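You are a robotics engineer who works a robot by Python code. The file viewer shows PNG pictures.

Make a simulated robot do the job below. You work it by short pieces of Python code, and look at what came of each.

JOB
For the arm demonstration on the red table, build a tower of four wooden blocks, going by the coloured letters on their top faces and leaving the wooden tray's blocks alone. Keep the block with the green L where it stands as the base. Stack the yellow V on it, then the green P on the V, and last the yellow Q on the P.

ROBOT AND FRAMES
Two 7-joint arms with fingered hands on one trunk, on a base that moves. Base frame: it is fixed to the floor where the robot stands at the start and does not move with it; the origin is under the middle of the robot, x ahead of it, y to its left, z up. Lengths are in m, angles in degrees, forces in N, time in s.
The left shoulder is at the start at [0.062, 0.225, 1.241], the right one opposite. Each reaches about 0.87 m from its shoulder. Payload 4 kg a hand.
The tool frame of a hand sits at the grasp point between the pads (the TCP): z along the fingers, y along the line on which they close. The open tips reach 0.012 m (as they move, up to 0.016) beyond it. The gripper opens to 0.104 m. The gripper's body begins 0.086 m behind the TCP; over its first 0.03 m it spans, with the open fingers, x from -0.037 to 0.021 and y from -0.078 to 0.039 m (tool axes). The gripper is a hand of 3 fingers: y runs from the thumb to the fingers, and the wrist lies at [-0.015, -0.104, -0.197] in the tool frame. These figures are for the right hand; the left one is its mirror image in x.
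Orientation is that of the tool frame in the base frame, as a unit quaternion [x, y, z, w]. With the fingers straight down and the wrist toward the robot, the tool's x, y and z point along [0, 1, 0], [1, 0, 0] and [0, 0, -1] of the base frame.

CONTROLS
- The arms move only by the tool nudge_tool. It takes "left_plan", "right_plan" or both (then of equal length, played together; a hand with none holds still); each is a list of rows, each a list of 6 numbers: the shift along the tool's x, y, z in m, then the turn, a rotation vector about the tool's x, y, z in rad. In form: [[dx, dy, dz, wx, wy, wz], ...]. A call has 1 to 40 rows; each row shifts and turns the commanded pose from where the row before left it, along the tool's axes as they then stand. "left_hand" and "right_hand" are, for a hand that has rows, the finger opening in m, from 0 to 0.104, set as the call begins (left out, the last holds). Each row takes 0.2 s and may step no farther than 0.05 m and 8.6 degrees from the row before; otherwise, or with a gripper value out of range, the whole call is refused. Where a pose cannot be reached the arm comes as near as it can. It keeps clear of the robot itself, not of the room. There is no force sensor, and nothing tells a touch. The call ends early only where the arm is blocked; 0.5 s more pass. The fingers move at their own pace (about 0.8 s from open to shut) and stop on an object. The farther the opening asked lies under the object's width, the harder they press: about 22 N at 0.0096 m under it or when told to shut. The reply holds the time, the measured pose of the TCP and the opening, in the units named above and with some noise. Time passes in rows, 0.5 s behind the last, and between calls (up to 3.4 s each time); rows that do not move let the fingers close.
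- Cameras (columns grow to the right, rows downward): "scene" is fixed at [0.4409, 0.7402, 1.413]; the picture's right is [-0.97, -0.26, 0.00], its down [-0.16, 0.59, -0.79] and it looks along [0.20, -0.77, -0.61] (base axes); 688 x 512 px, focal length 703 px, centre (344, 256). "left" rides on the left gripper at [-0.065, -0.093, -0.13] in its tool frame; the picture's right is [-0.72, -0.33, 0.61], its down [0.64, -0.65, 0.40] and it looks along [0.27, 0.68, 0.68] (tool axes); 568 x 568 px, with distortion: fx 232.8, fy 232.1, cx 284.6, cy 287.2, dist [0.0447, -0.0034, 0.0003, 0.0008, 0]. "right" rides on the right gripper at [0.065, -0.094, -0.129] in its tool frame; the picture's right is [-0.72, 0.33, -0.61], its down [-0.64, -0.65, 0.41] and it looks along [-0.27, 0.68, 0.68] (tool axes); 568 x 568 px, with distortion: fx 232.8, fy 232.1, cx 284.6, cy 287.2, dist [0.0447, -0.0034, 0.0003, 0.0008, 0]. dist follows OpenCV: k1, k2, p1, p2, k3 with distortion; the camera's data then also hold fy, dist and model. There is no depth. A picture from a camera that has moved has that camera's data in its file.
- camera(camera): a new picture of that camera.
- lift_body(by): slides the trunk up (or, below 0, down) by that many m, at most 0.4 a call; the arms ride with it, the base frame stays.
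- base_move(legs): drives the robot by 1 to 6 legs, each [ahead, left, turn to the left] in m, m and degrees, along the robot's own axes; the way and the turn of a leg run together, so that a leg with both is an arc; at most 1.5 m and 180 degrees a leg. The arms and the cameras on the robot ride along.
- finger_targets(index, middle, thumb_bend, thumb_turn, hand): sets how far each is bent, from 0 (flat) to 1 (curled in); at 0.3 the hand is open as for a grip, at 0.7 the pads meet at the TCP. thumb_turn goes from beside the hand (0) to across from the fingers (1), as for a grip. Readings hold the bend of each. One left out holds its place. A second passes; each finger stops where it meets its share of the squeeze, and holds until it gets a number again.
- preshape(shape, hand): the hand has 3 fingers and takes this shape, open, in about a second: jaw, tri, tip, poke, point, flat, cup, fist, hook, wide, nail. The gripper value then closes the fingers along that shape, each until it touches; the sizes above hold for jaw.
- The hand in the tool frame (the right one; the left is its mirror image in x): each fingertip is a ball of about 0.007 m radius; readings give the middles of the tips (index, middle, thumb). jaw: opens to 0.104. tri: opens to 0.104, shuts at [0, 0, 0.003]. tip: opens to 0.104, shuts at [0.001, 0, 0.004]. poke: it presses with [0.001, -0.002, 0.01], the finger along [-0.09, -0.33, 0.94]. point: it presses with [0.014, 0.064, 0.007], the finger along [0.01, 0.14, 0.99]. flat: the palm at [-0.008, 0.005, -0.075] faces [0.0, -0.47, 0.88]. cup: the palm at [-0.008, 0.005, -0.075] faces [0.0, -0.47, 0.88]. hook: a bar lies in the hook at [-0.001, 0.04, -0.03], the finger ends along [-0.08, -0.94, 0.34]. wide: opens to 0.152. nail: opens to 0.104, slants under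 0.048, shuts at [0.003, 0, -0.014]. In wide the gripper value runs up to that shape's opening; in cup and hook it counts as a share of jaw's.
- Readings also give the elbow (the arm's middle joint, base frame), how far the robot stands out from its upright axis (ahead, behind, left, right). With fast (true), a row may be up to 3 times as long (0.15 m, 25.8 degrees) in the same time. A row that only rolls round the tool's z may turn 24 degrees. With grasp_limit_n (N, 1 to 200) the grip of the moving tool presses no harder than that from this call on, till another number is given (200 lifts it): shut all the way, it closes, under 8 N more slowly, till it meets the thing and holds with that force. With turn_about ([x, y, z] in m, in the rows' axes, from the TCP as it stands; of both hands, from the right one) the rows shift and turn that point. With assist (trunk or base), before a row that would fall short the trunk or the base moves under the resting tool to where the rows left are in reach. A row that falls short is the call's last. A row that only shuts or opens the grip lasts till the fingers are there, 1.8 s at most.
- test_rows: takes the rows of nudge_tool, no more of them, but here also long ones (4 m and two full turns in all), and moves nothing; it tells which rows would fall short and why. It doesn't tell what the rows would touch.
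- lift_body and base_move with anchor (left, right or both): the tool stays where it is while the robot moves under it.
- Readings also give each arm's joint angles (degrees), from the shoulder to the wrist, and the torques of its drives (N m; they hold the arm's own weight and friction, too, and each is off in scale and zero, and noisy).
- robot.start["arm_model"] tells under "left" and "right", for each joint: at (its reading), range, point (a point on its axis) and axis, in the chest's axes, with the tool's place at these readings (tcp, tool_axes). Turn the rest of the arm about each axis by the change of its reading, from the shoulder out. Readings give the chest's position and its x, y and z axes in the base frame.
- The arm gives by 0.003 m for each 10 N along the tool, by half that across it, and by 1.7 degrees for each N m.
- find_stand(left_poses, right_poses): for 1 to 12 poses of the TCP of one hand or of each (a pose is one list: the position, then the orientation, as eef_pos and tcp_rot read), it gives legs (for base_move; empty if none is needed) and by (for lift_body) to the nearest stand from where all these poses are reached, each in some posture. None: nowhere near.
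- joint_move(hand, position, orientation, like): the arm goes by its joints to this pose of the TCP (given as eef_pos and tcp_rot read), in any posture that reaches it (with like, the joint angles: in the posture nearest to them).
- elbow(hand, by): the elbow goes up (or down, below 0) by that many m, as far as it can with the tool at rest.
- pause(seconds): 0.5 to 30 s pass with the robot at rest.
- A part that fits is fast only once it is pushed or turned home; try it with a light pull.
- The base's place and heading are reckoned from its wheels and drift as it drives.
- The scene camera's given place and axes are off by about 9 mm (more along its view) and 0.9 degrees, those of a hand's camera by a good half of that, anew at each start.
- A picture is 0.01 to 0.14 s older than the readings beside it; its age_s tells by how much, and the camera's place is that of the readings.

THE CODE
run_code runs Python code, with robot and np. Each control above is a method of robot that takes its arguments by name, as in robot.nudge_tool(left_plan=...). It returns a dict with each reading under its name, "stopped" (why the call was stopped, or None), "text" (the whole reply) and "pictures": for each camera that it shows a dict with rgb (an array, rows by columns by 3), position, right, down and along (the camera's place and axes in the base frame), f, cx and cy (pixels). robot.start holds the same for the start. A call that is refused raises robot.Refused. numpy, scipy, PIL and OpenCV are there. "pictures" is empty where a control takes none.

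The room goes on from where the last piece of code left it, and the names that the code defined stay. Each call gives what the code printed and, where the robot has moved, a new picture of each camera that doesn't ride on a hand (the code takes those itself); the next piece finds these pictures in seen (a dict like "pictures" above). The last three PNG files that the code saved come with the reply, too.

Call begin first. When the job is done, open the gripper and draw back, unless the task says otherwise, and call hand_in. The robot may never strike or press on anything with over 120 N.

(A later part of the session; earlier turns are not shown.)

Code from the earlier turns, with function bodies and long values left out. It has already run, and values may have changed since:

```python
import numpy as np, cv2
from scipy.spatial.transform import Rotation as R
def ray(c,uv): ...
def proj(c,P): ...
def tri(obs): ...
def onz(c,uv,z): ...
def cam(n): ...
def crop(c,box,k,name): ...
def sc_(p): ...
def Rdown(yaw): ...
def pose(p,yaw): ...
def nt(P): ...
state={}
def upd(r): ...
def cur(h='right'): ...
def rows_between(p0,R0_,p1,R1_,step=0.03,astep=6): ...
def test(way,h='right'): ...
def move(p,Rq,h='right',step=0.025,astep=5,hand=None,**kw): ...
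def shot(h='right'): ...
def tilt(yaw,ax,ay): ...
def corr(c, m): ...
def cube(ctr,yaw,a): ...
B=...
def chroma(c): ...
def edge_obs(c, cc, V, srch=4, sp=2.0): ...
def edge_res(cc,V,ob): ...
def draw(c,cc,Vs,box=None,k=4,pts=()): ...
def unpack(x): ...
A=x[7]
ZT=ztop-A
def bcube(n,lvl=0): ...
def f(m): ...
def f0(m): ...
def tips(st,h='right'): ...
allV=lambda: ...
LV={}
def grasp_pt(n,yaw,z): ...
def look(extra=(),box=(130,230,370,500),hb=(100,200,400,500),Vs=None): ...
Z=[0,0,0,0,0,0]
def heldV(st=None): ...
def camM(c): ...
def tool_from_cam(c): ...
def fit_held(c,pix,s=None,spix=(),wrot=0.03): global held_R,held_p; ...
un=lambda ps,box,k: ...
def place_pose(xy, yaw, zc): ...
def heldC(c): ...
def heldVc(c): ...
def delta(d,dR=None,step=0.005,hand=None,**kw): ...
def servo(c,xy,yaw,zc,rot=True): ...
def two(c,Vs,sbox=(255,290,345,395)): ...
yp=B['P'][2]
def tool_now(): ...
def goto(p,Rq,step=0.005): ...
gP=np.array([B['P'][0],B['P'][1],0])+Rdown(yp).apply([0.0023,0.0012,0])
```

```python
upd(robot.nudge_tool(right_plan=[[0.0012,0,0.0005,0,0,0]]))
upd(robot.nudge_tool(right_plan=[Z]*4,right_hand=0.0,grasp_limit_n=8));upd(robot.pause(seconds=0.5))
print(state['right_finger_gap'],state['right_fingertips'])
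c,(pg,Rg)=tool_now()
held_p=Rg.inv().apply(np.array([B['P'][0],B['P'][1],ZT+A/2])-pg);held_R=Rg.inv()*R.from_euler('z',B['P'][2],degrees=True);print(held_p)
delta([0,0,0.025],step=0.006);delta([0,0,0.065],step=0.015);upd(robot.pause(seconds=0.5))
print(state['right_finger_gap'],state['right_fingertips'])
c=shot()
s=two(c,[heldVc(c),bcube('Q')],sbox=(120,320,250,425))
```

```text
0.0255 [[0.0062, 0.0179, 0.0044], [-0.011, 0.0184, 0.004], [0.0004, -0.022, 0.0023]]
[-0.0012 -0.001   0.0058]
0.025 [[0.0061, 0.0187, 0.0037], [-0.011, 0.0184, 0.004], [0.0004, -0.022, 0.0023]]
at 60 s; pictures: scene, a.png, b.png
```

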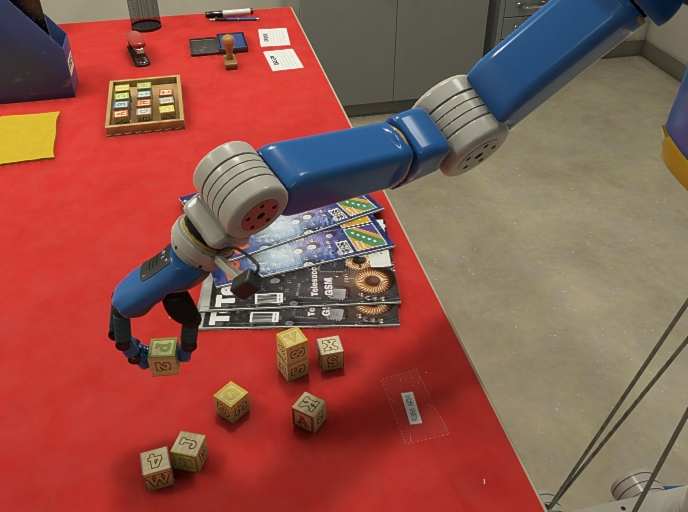

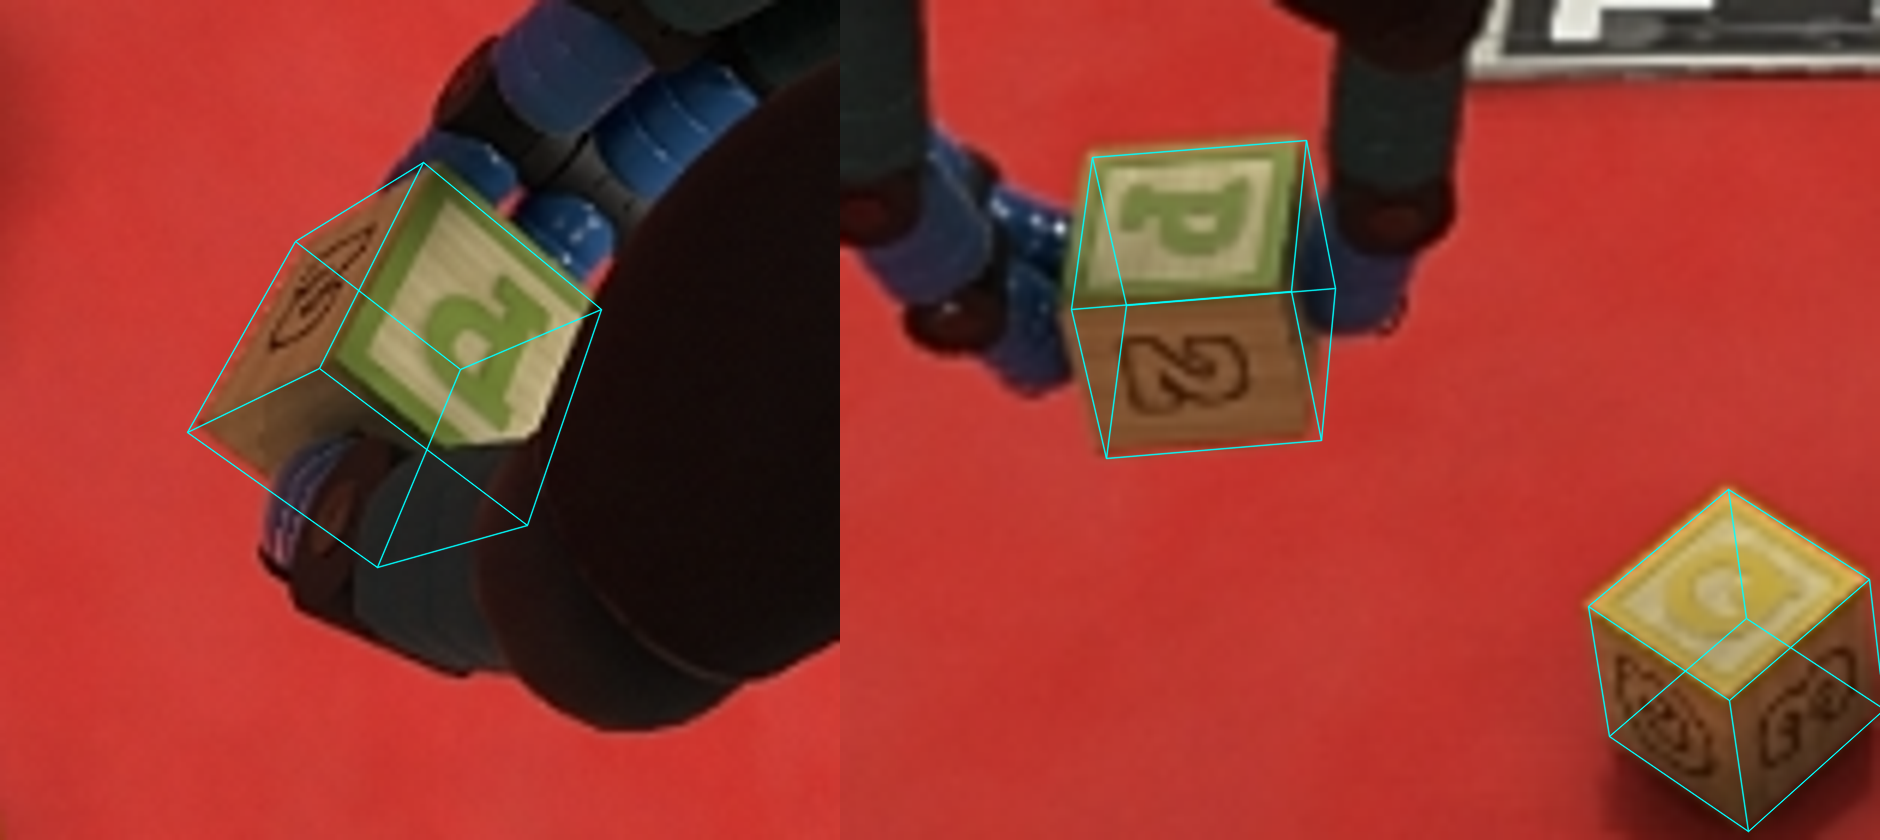

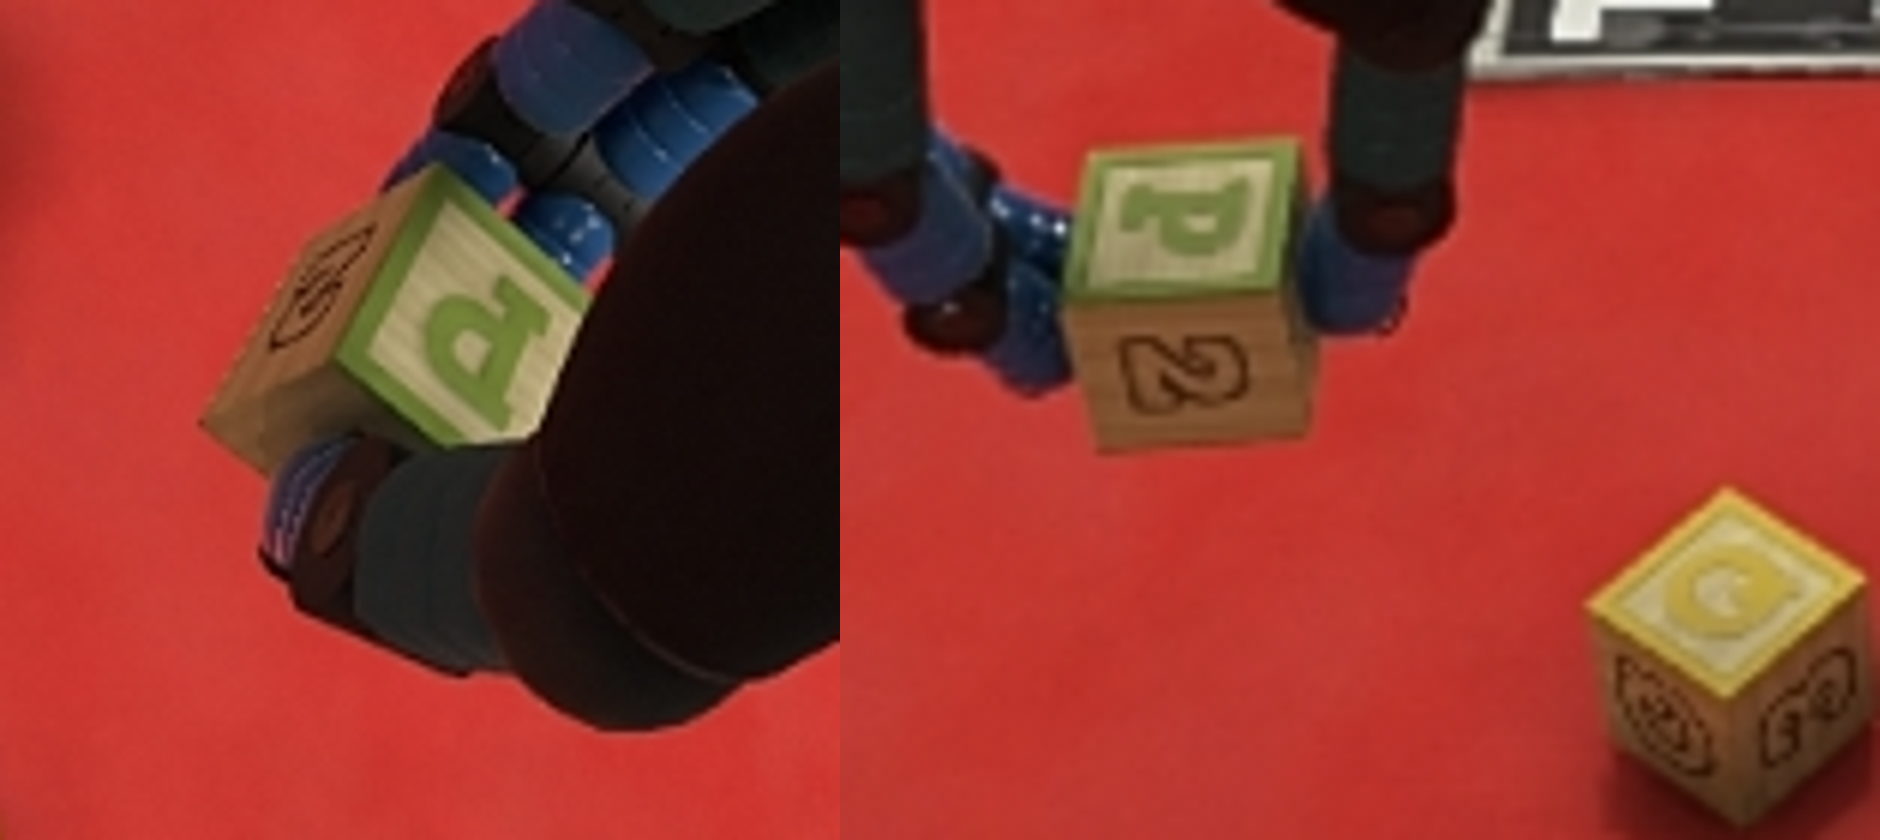

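```python
sp=np.array([(1087,150),(1301,135),(1285,288),(1061,302),(1098,455),(1312,438)])-[840,0]
fit_held(c,un([(435,160),(332,358),(197,424),(306,240)],(200,280),6),s,un(sp,(120,320),8),wrot=0.1)
print(held_p,held_R.as_euler('xyz',degrees=True))
p,Rt=place_pose(B['L'][:2],B['L'][2],ZT+2.5*A+0.03);print(p)
move(p,Rt,step=0.015,astep=4);upd(robot.pause(seconds=0.5))
c=shot();c=servo(c,B['L'][:2],B['L'][2],ZT+2.5*A+0.010)
s=two(c,[bcube('L'),bcube('V',1),heldVc(c)],sbox=(255,280,345,385))
```

```text
idx [6, 7, 3, 2] d [-0.9136  1.0507 -0.0949] [0.6016 0.127  1.3625] res [ 0.4 -0.1 -0.4  0.2 -0.2  0.4 -0.1 -0.3 -0.   0.2 -0.2  0.2 -0.8 -0.2 -0.2  0.1 -0.  -0.4  0.1 -0.2 -0.5  0.4 -0.1  0.1  0.   0.2]
[-0.0021  0.0001  0.0057] [-179.9526   -0.3669   91.2296]
[0.6562 0.1524 0.8588]
at [0.6589 0.1533 0.8594] err mm [2.7 0.9 0.6] rot err [ 0.03 -0.3   0.17] gap 0.025 stopped None
held err mm [-0.3471  0.177  -0.0919] [ 0.0481  0.2147 44.6976] 0.025
at 66 s; pictures: scene, a.png, b.png
```

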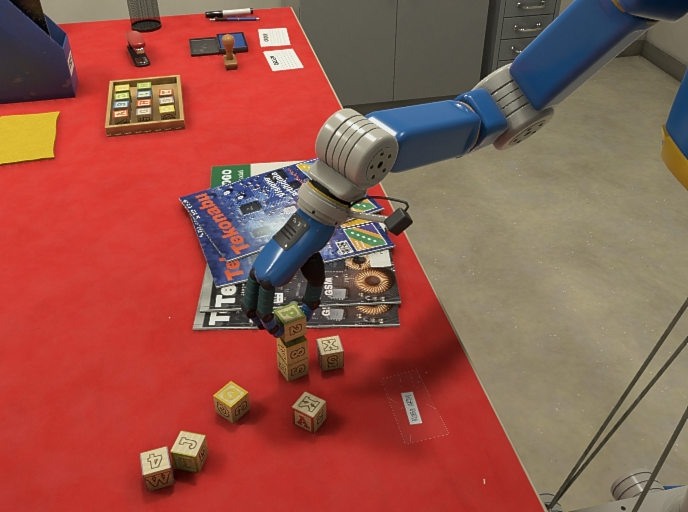

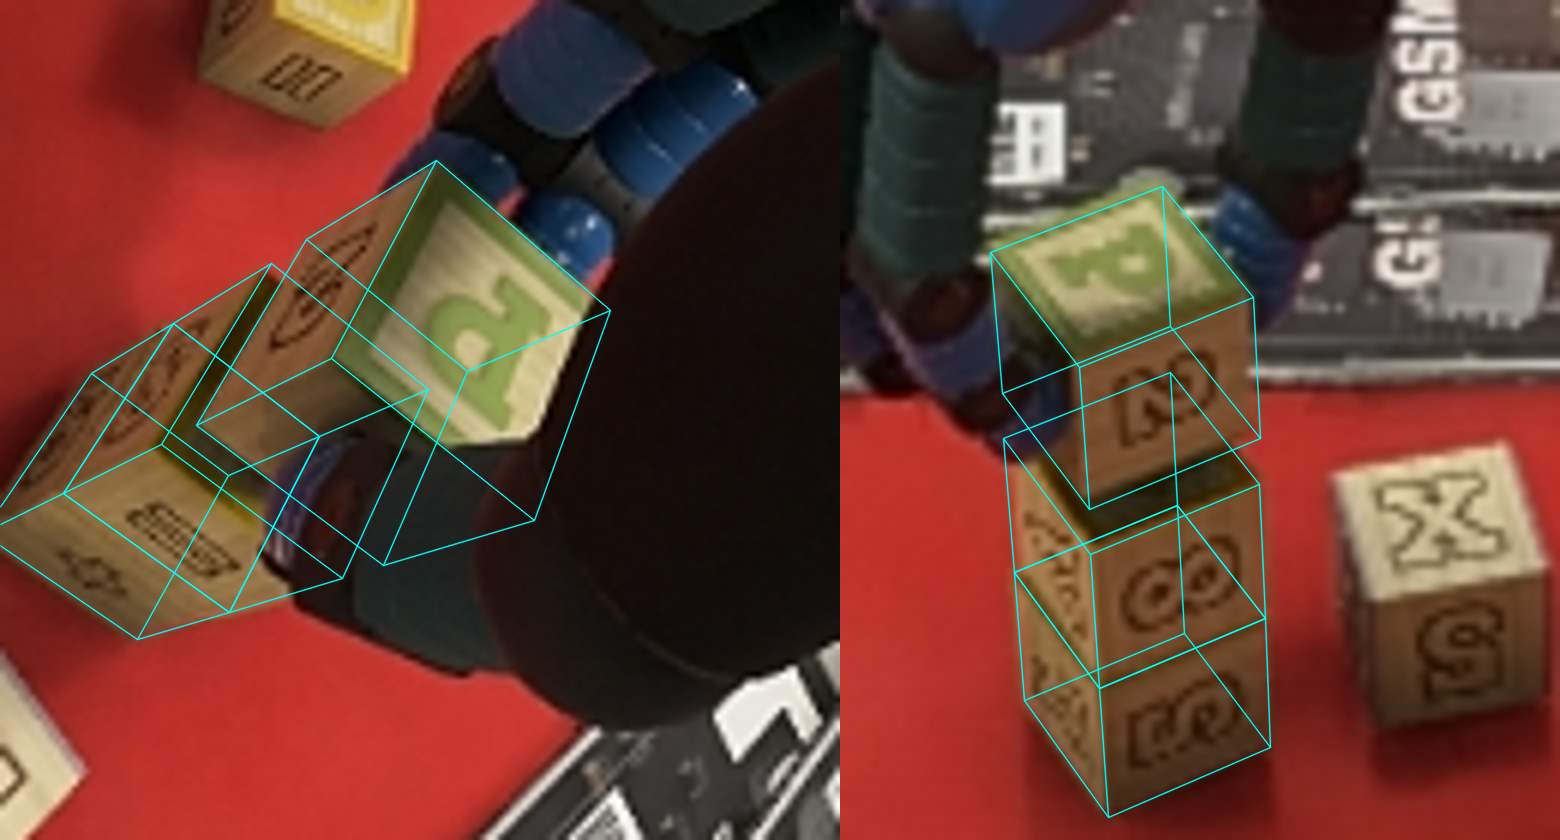

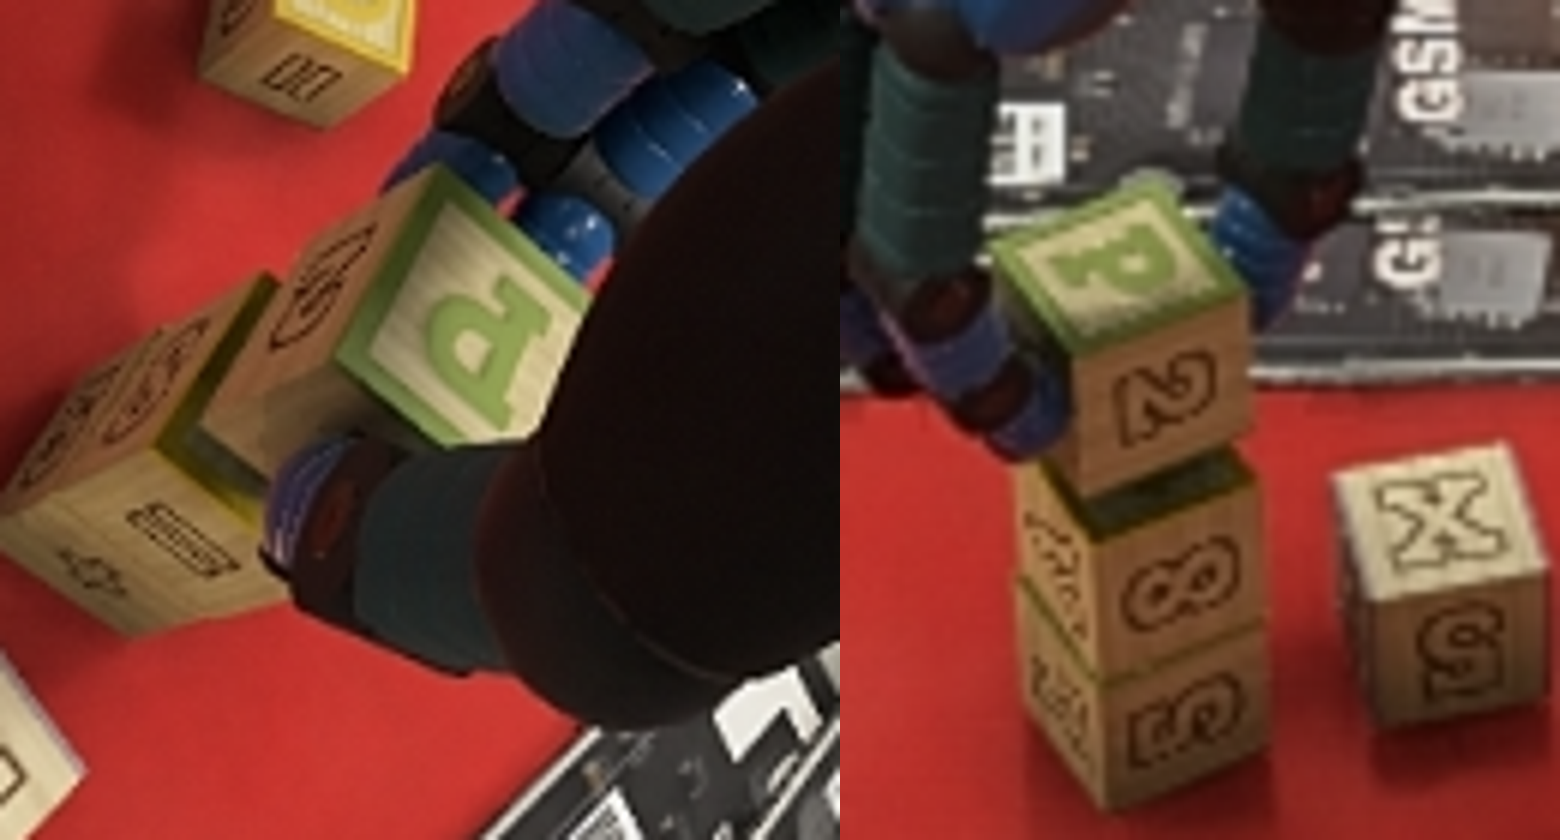

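```python
u=np.array([np.cos(np.radians(44.7)),np.sin(np.radians(44.7))])
tgt=np.array(B['L'][:2])-0.001*u
c=servo(c,tgt,B['L'][2],ZT+2.5*A+0.003,rot=False)
s=two(c,[bcube('L'),bcube('V',1),heldVc(c)],sbox=(255,280,345,385))
```

```text
held err mm [ 0.7744 -1.4128 -0.0614] [-0.0969  0.1742 44.688 ] 0.025
at 67 s; pictures: scene, a.png, b.png
```

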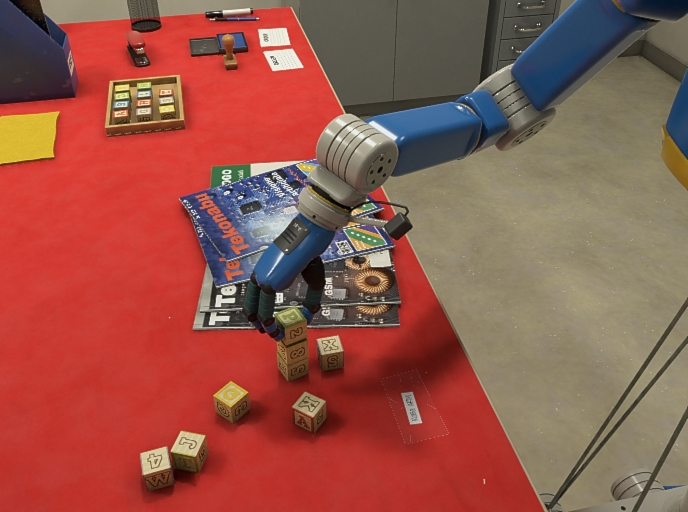

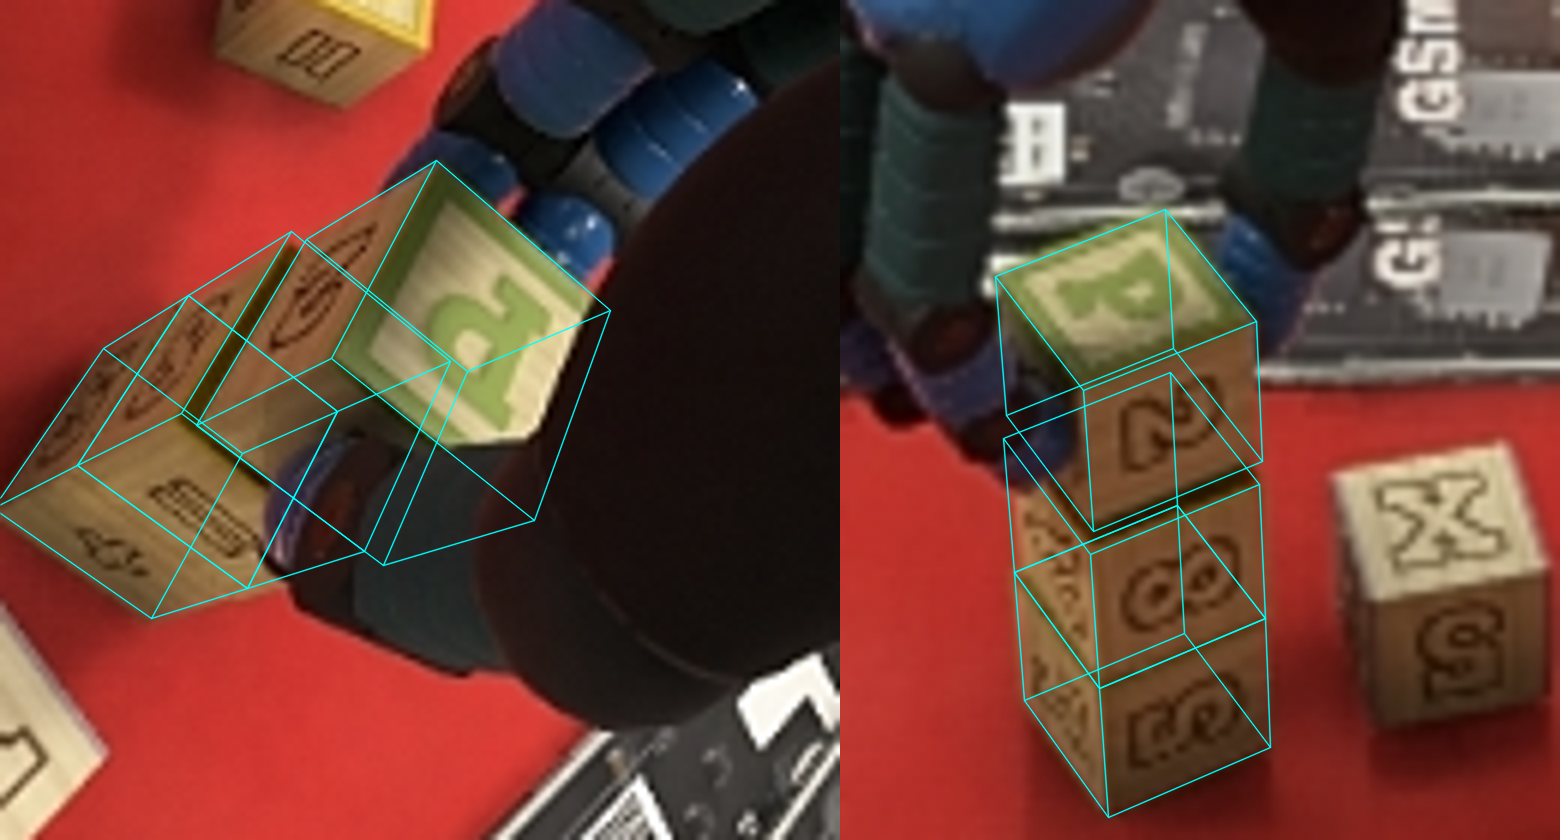

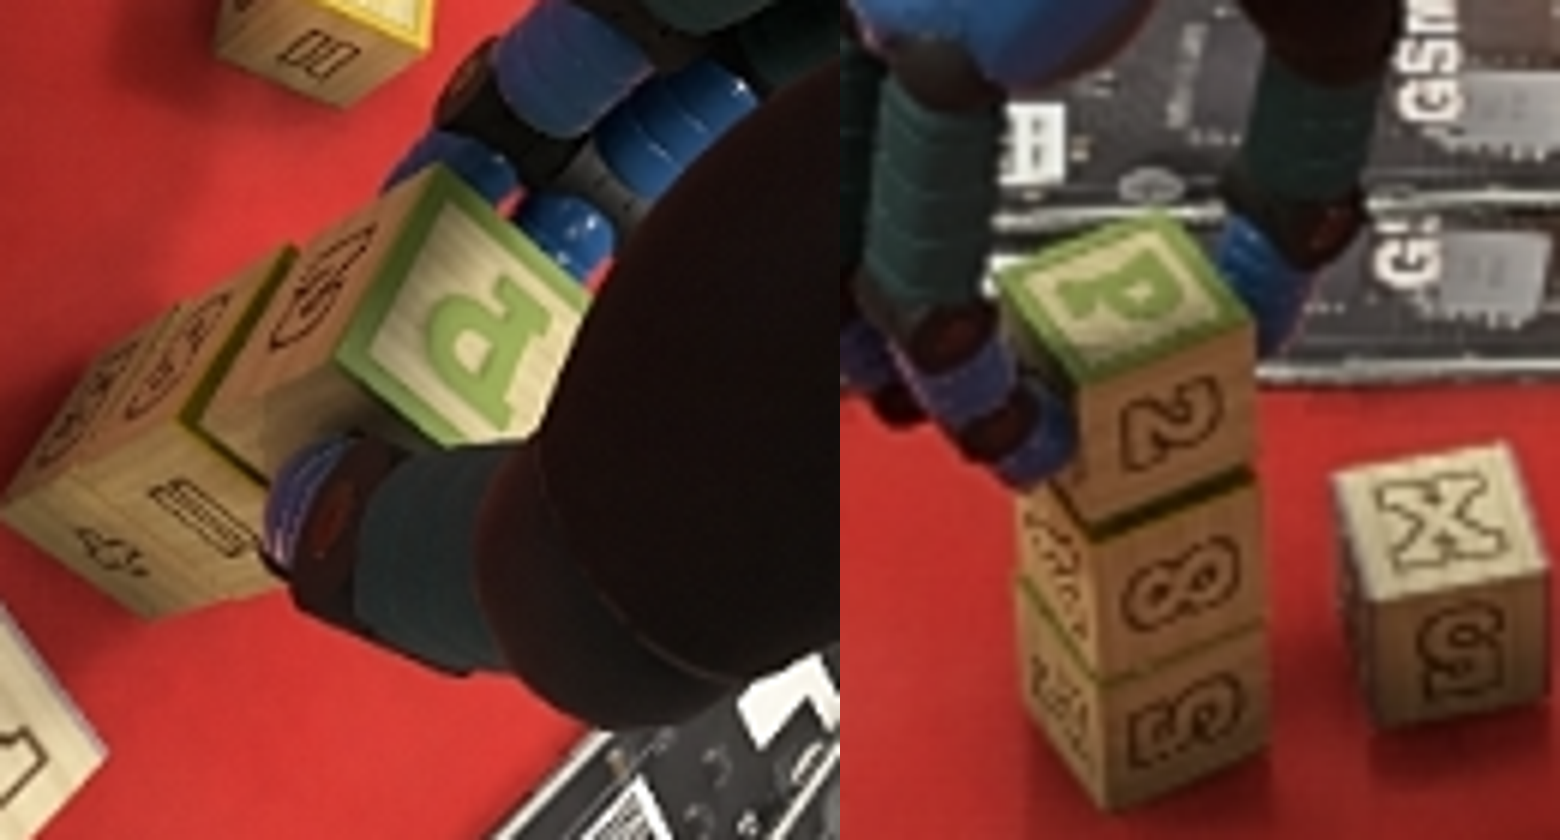

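```python
delta([-0.0005,0.0009,-0.0032],step=0.0012);upd(robot.pause(seconds=0.5));c=shot();q,Rq=heldC(c);print((q-[*B['L'][:2],ZT+2.5*A])*1000,state['right_finger_gap'])
s=two(c,[bcube('L'),bcube('V',1),heldVc(c)],sbox=(255,280,345,385))
```

```text
[0.0569 0.2219 0.4703] 0.025
at 68 s; pictures: scene, a.png, b.png
```

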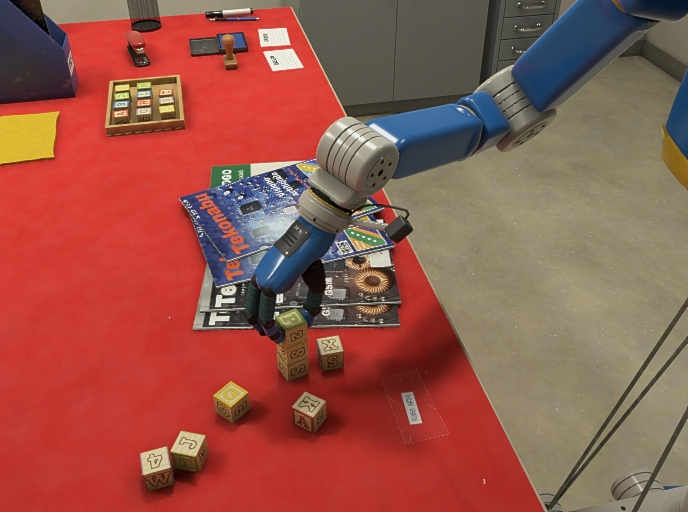

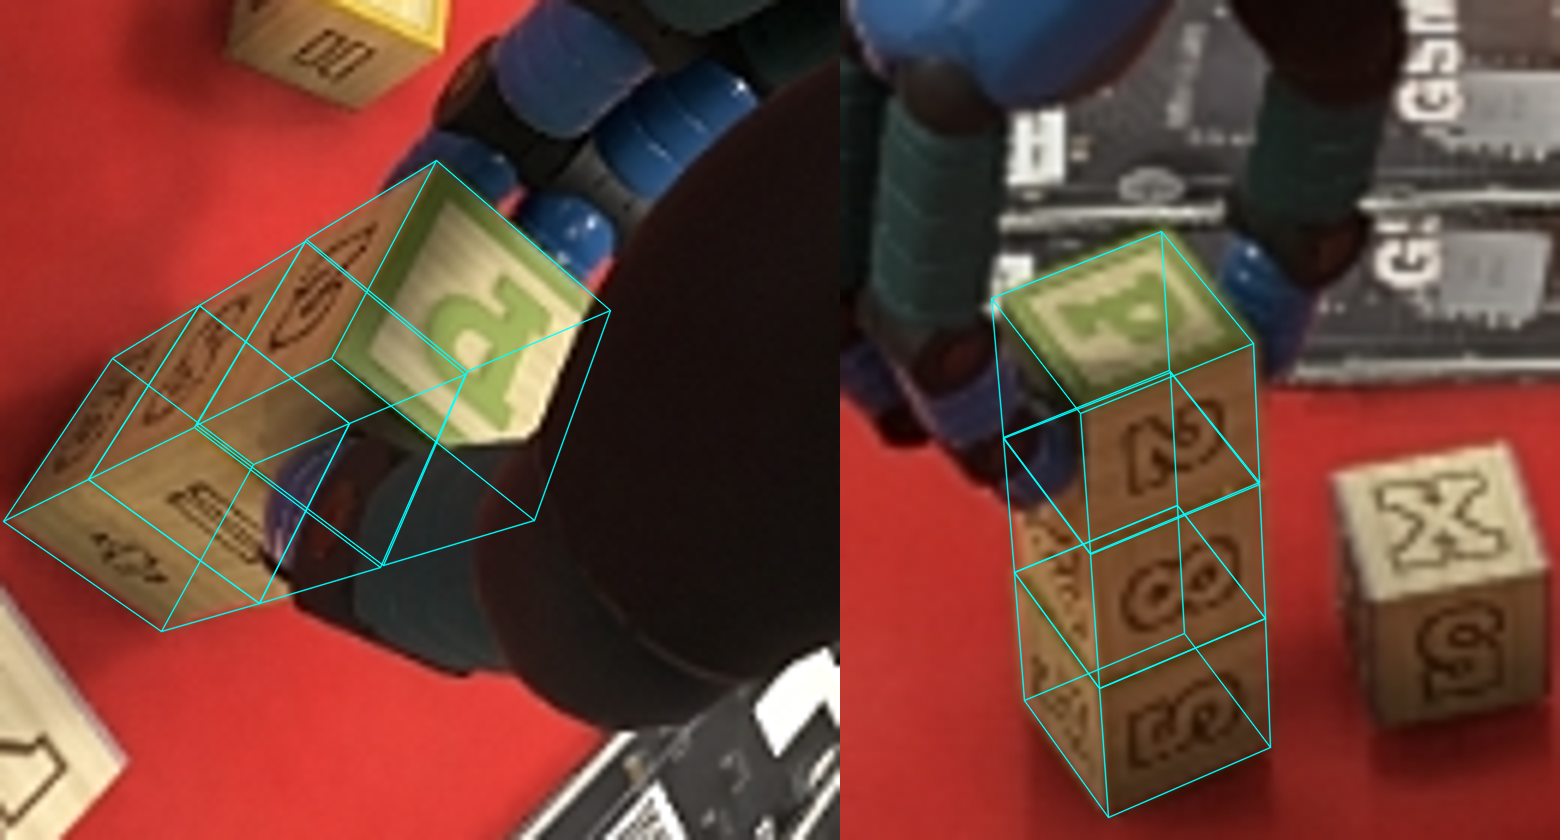

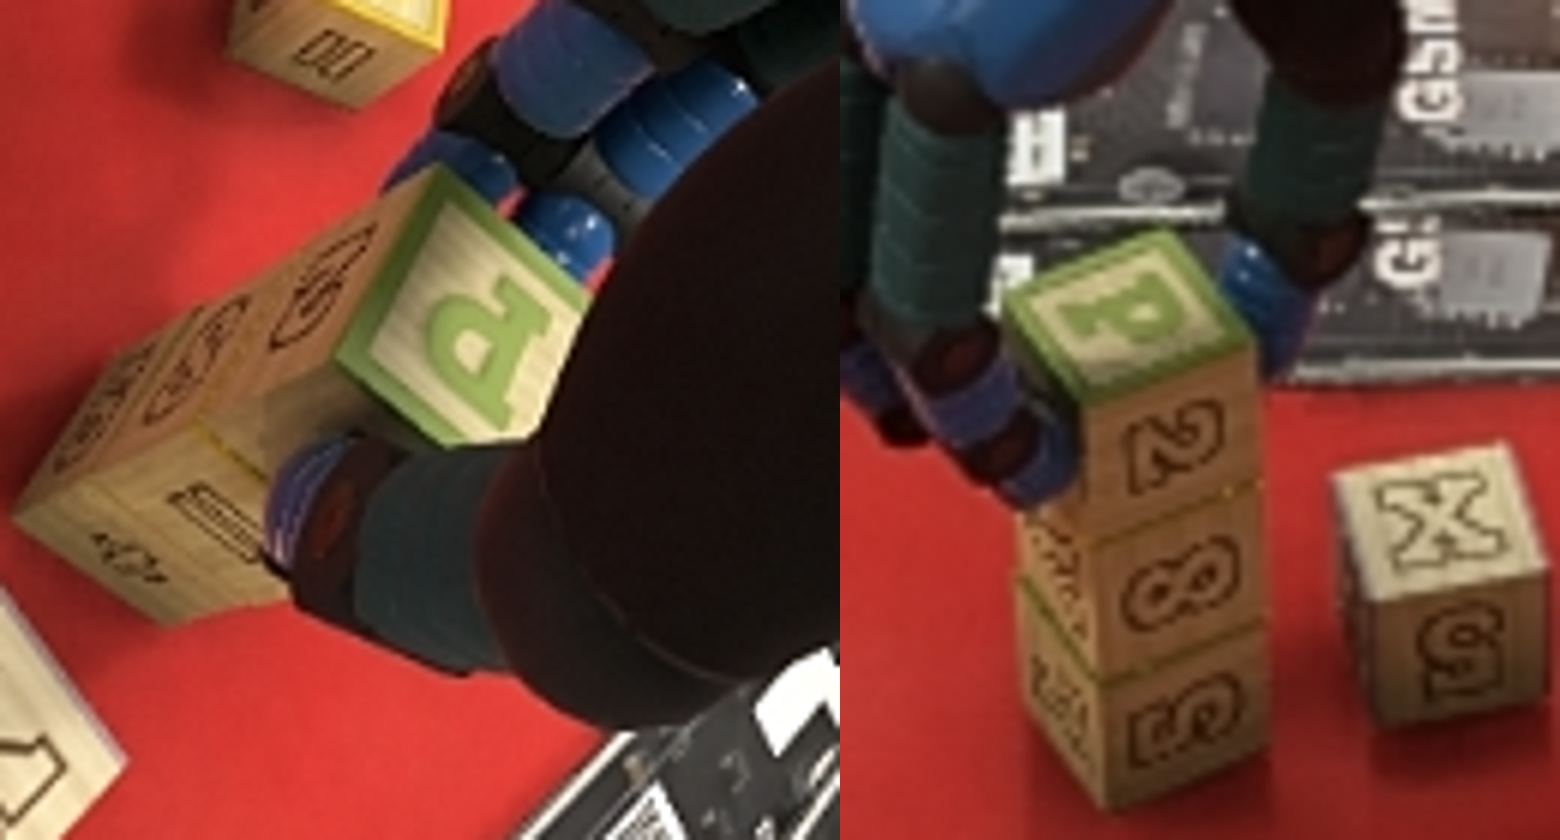

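```python
upd(robot.nudge_tool(right_plan=[Z]*3,right_hand=0.036));print(state['right_finger_gap'],state['right_fingertips'])
upd(robot.nudge_tool(right_plan=[Z]*2,right_hand=0.05));print(state['right_finger_gap'])
delta([0,0,0.06],step=0.01);upd(robot.pause(seconds=0.5))
B['P']=list(B['L']);LV['P']=2
yq=B['Q'][2]-90
gQ=np.array([B['Q'][0],B['Q'][1],0])+Rdown(yq).apply([0.002,0.0005,0])
print(test([(gQ+[0,0,0.89],Rdown(yq)),(gQ+[0,0,0.769],Rdown(yq))]))
c,s=look(box=(130,260,370,500))
```

```text
0.036 [[0.0055, 0.0248, 0.0036], [-0.0112, 0.0257, 0.0045], [0.0006, -0.0264, 0.0029]]
0.0501
every row is in reach
right fingertips at the last pose, as now bent (base frame): [[0.744, 0.225, 0.764], [0.737, 0.21, 0.764], [0.682, 0.246, 0.765]]
at 73 s; pictures: scene, a.png
```

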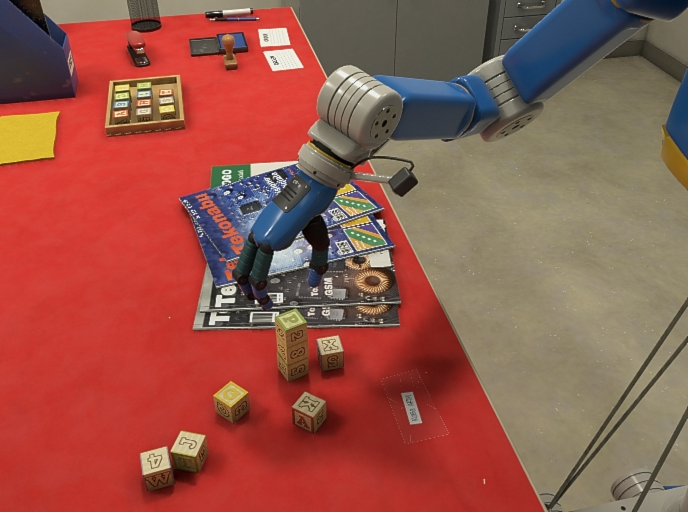

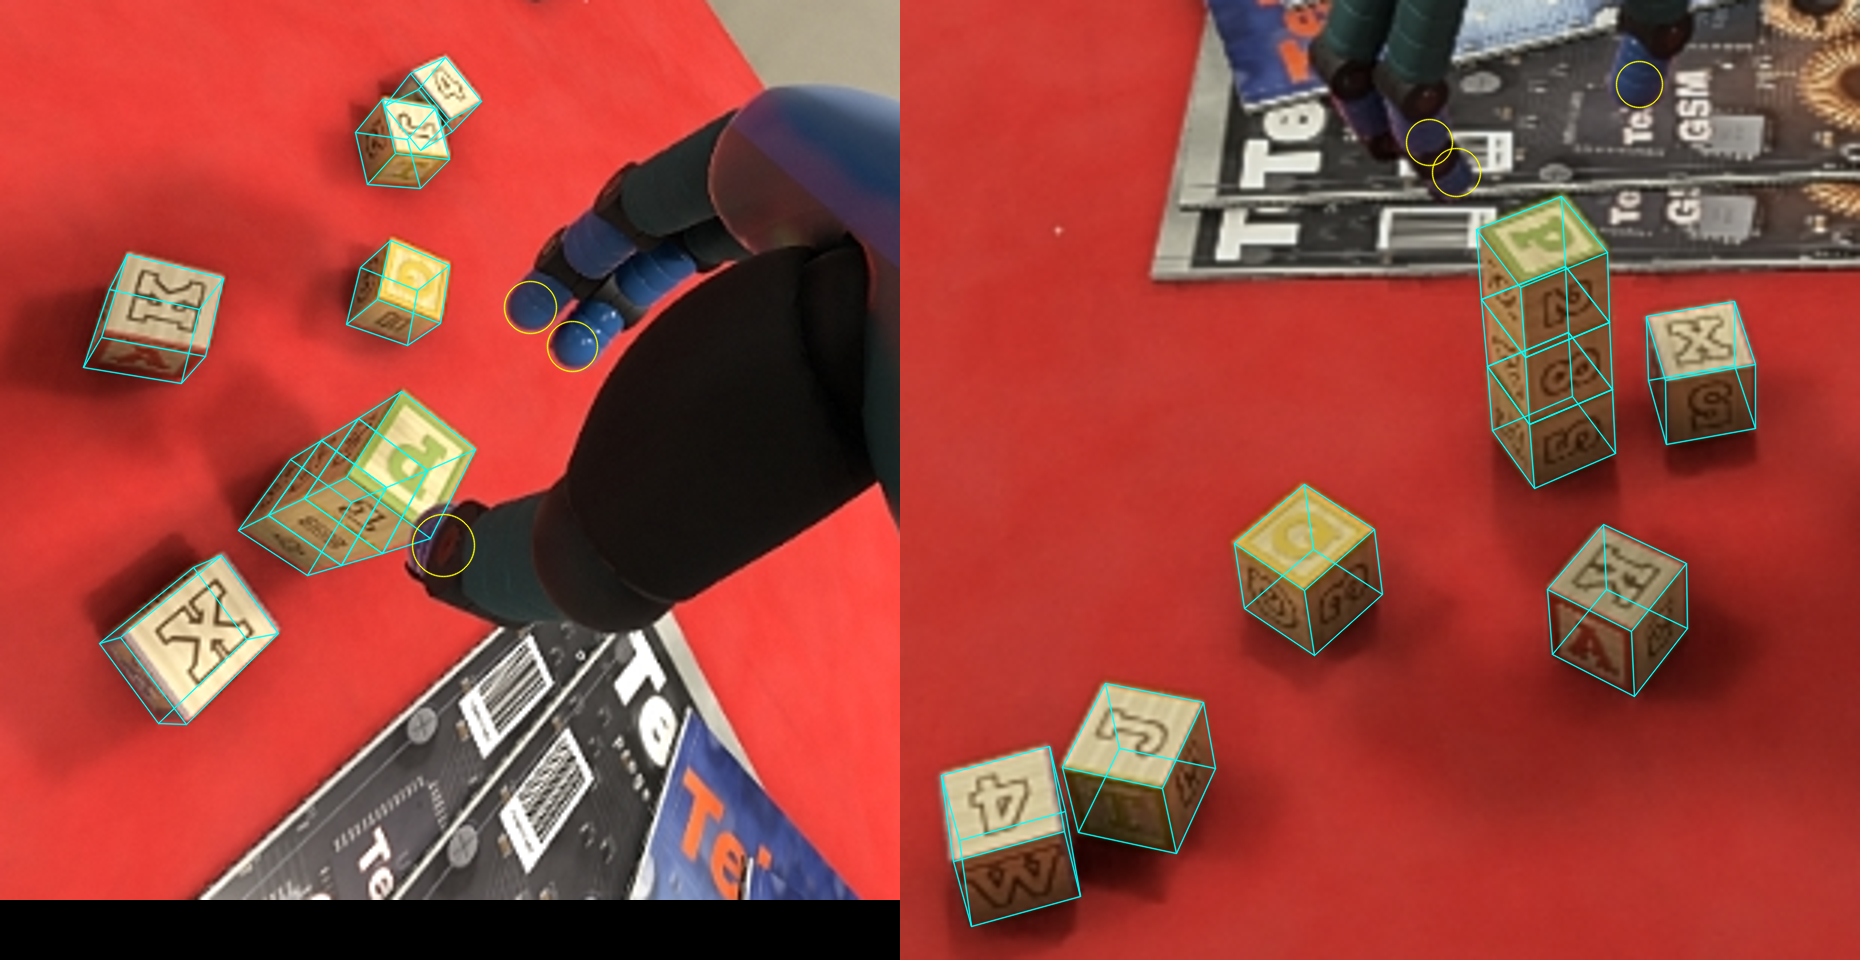

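```python
move(gQ+[0,0,0.89],yq,step=0.02,astep=5);print(state['right_elbow'],state['right_joint angles'])
move(gQ+[0,0,0.82],yq,step=0.012);print(state['right_elbow'],state['right_joint angles'])
c,s=look(box=(130,260,370,500))
```

```text
at [0.7129 0.2337 0.8889] err mm [ 1.9  0.4 -1.1] rot err [-0.19  0.29  0.06] gap 0.0501 stopped None
[0.4751, -0.0205, 1.0138] [40.3, 8.9, -28.8, 79.8, -9.2, -105.0, 79.6]
at [0.7108 0.232  0.8192] err mm [-0.2 -1.3 -0.8] rot err [-0.03 -0.16  0.15] gap 0.0501 stopped None
[0.4548, -0.0229, 0.9974] [36.6, 7.3, -30.8, 72.5, -11.7, -95.6, 83.5]
at 78 s; pictures: scene, a.png
```

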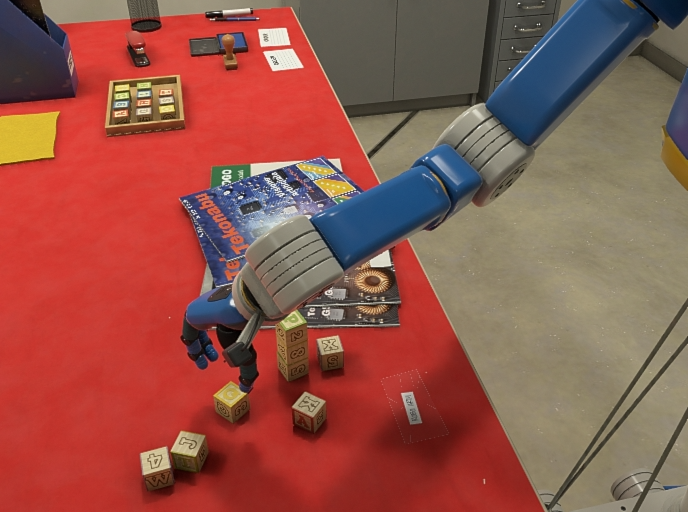

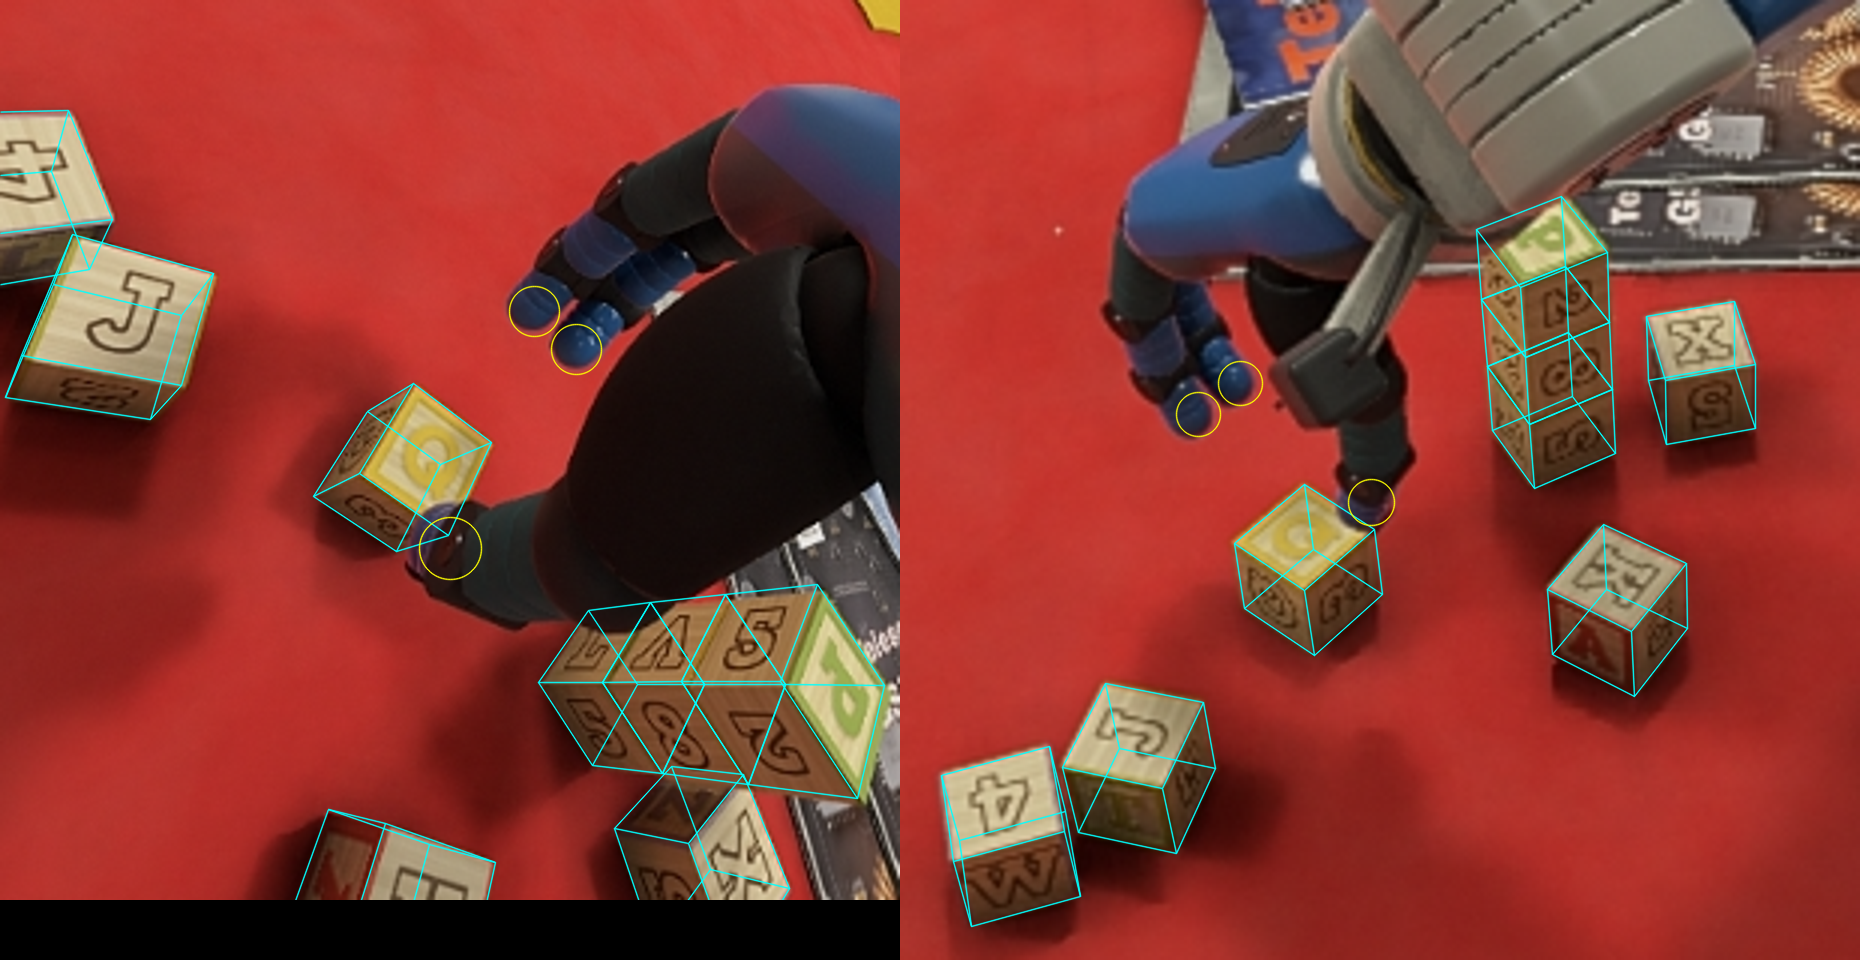

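```python
goto(gQ+[0,0,0.79],yq,step=0.008)
goto(gQ+[0,0,0.7695],yq,step=0.005)
print(state['right_elbow'])
c,s=look(box=(160,290,370,460),Vs=[bcube('Q')])
```

```text
tool [0.7118 0.2354 0.7901] err tool axes mm [ 2.1946 -0.0801 -0.08  ] [ 0.1969  0.0034 -0.0082]
tool [0.71   0.2333 0.7698] err tool axes mm [-0.4928 -0.8893 -0.2921] [0.2449 0.1083 0.0547]
[0.4498, -0.0217, 0.9942]
at 81 s; pictures: scene, a.png
```

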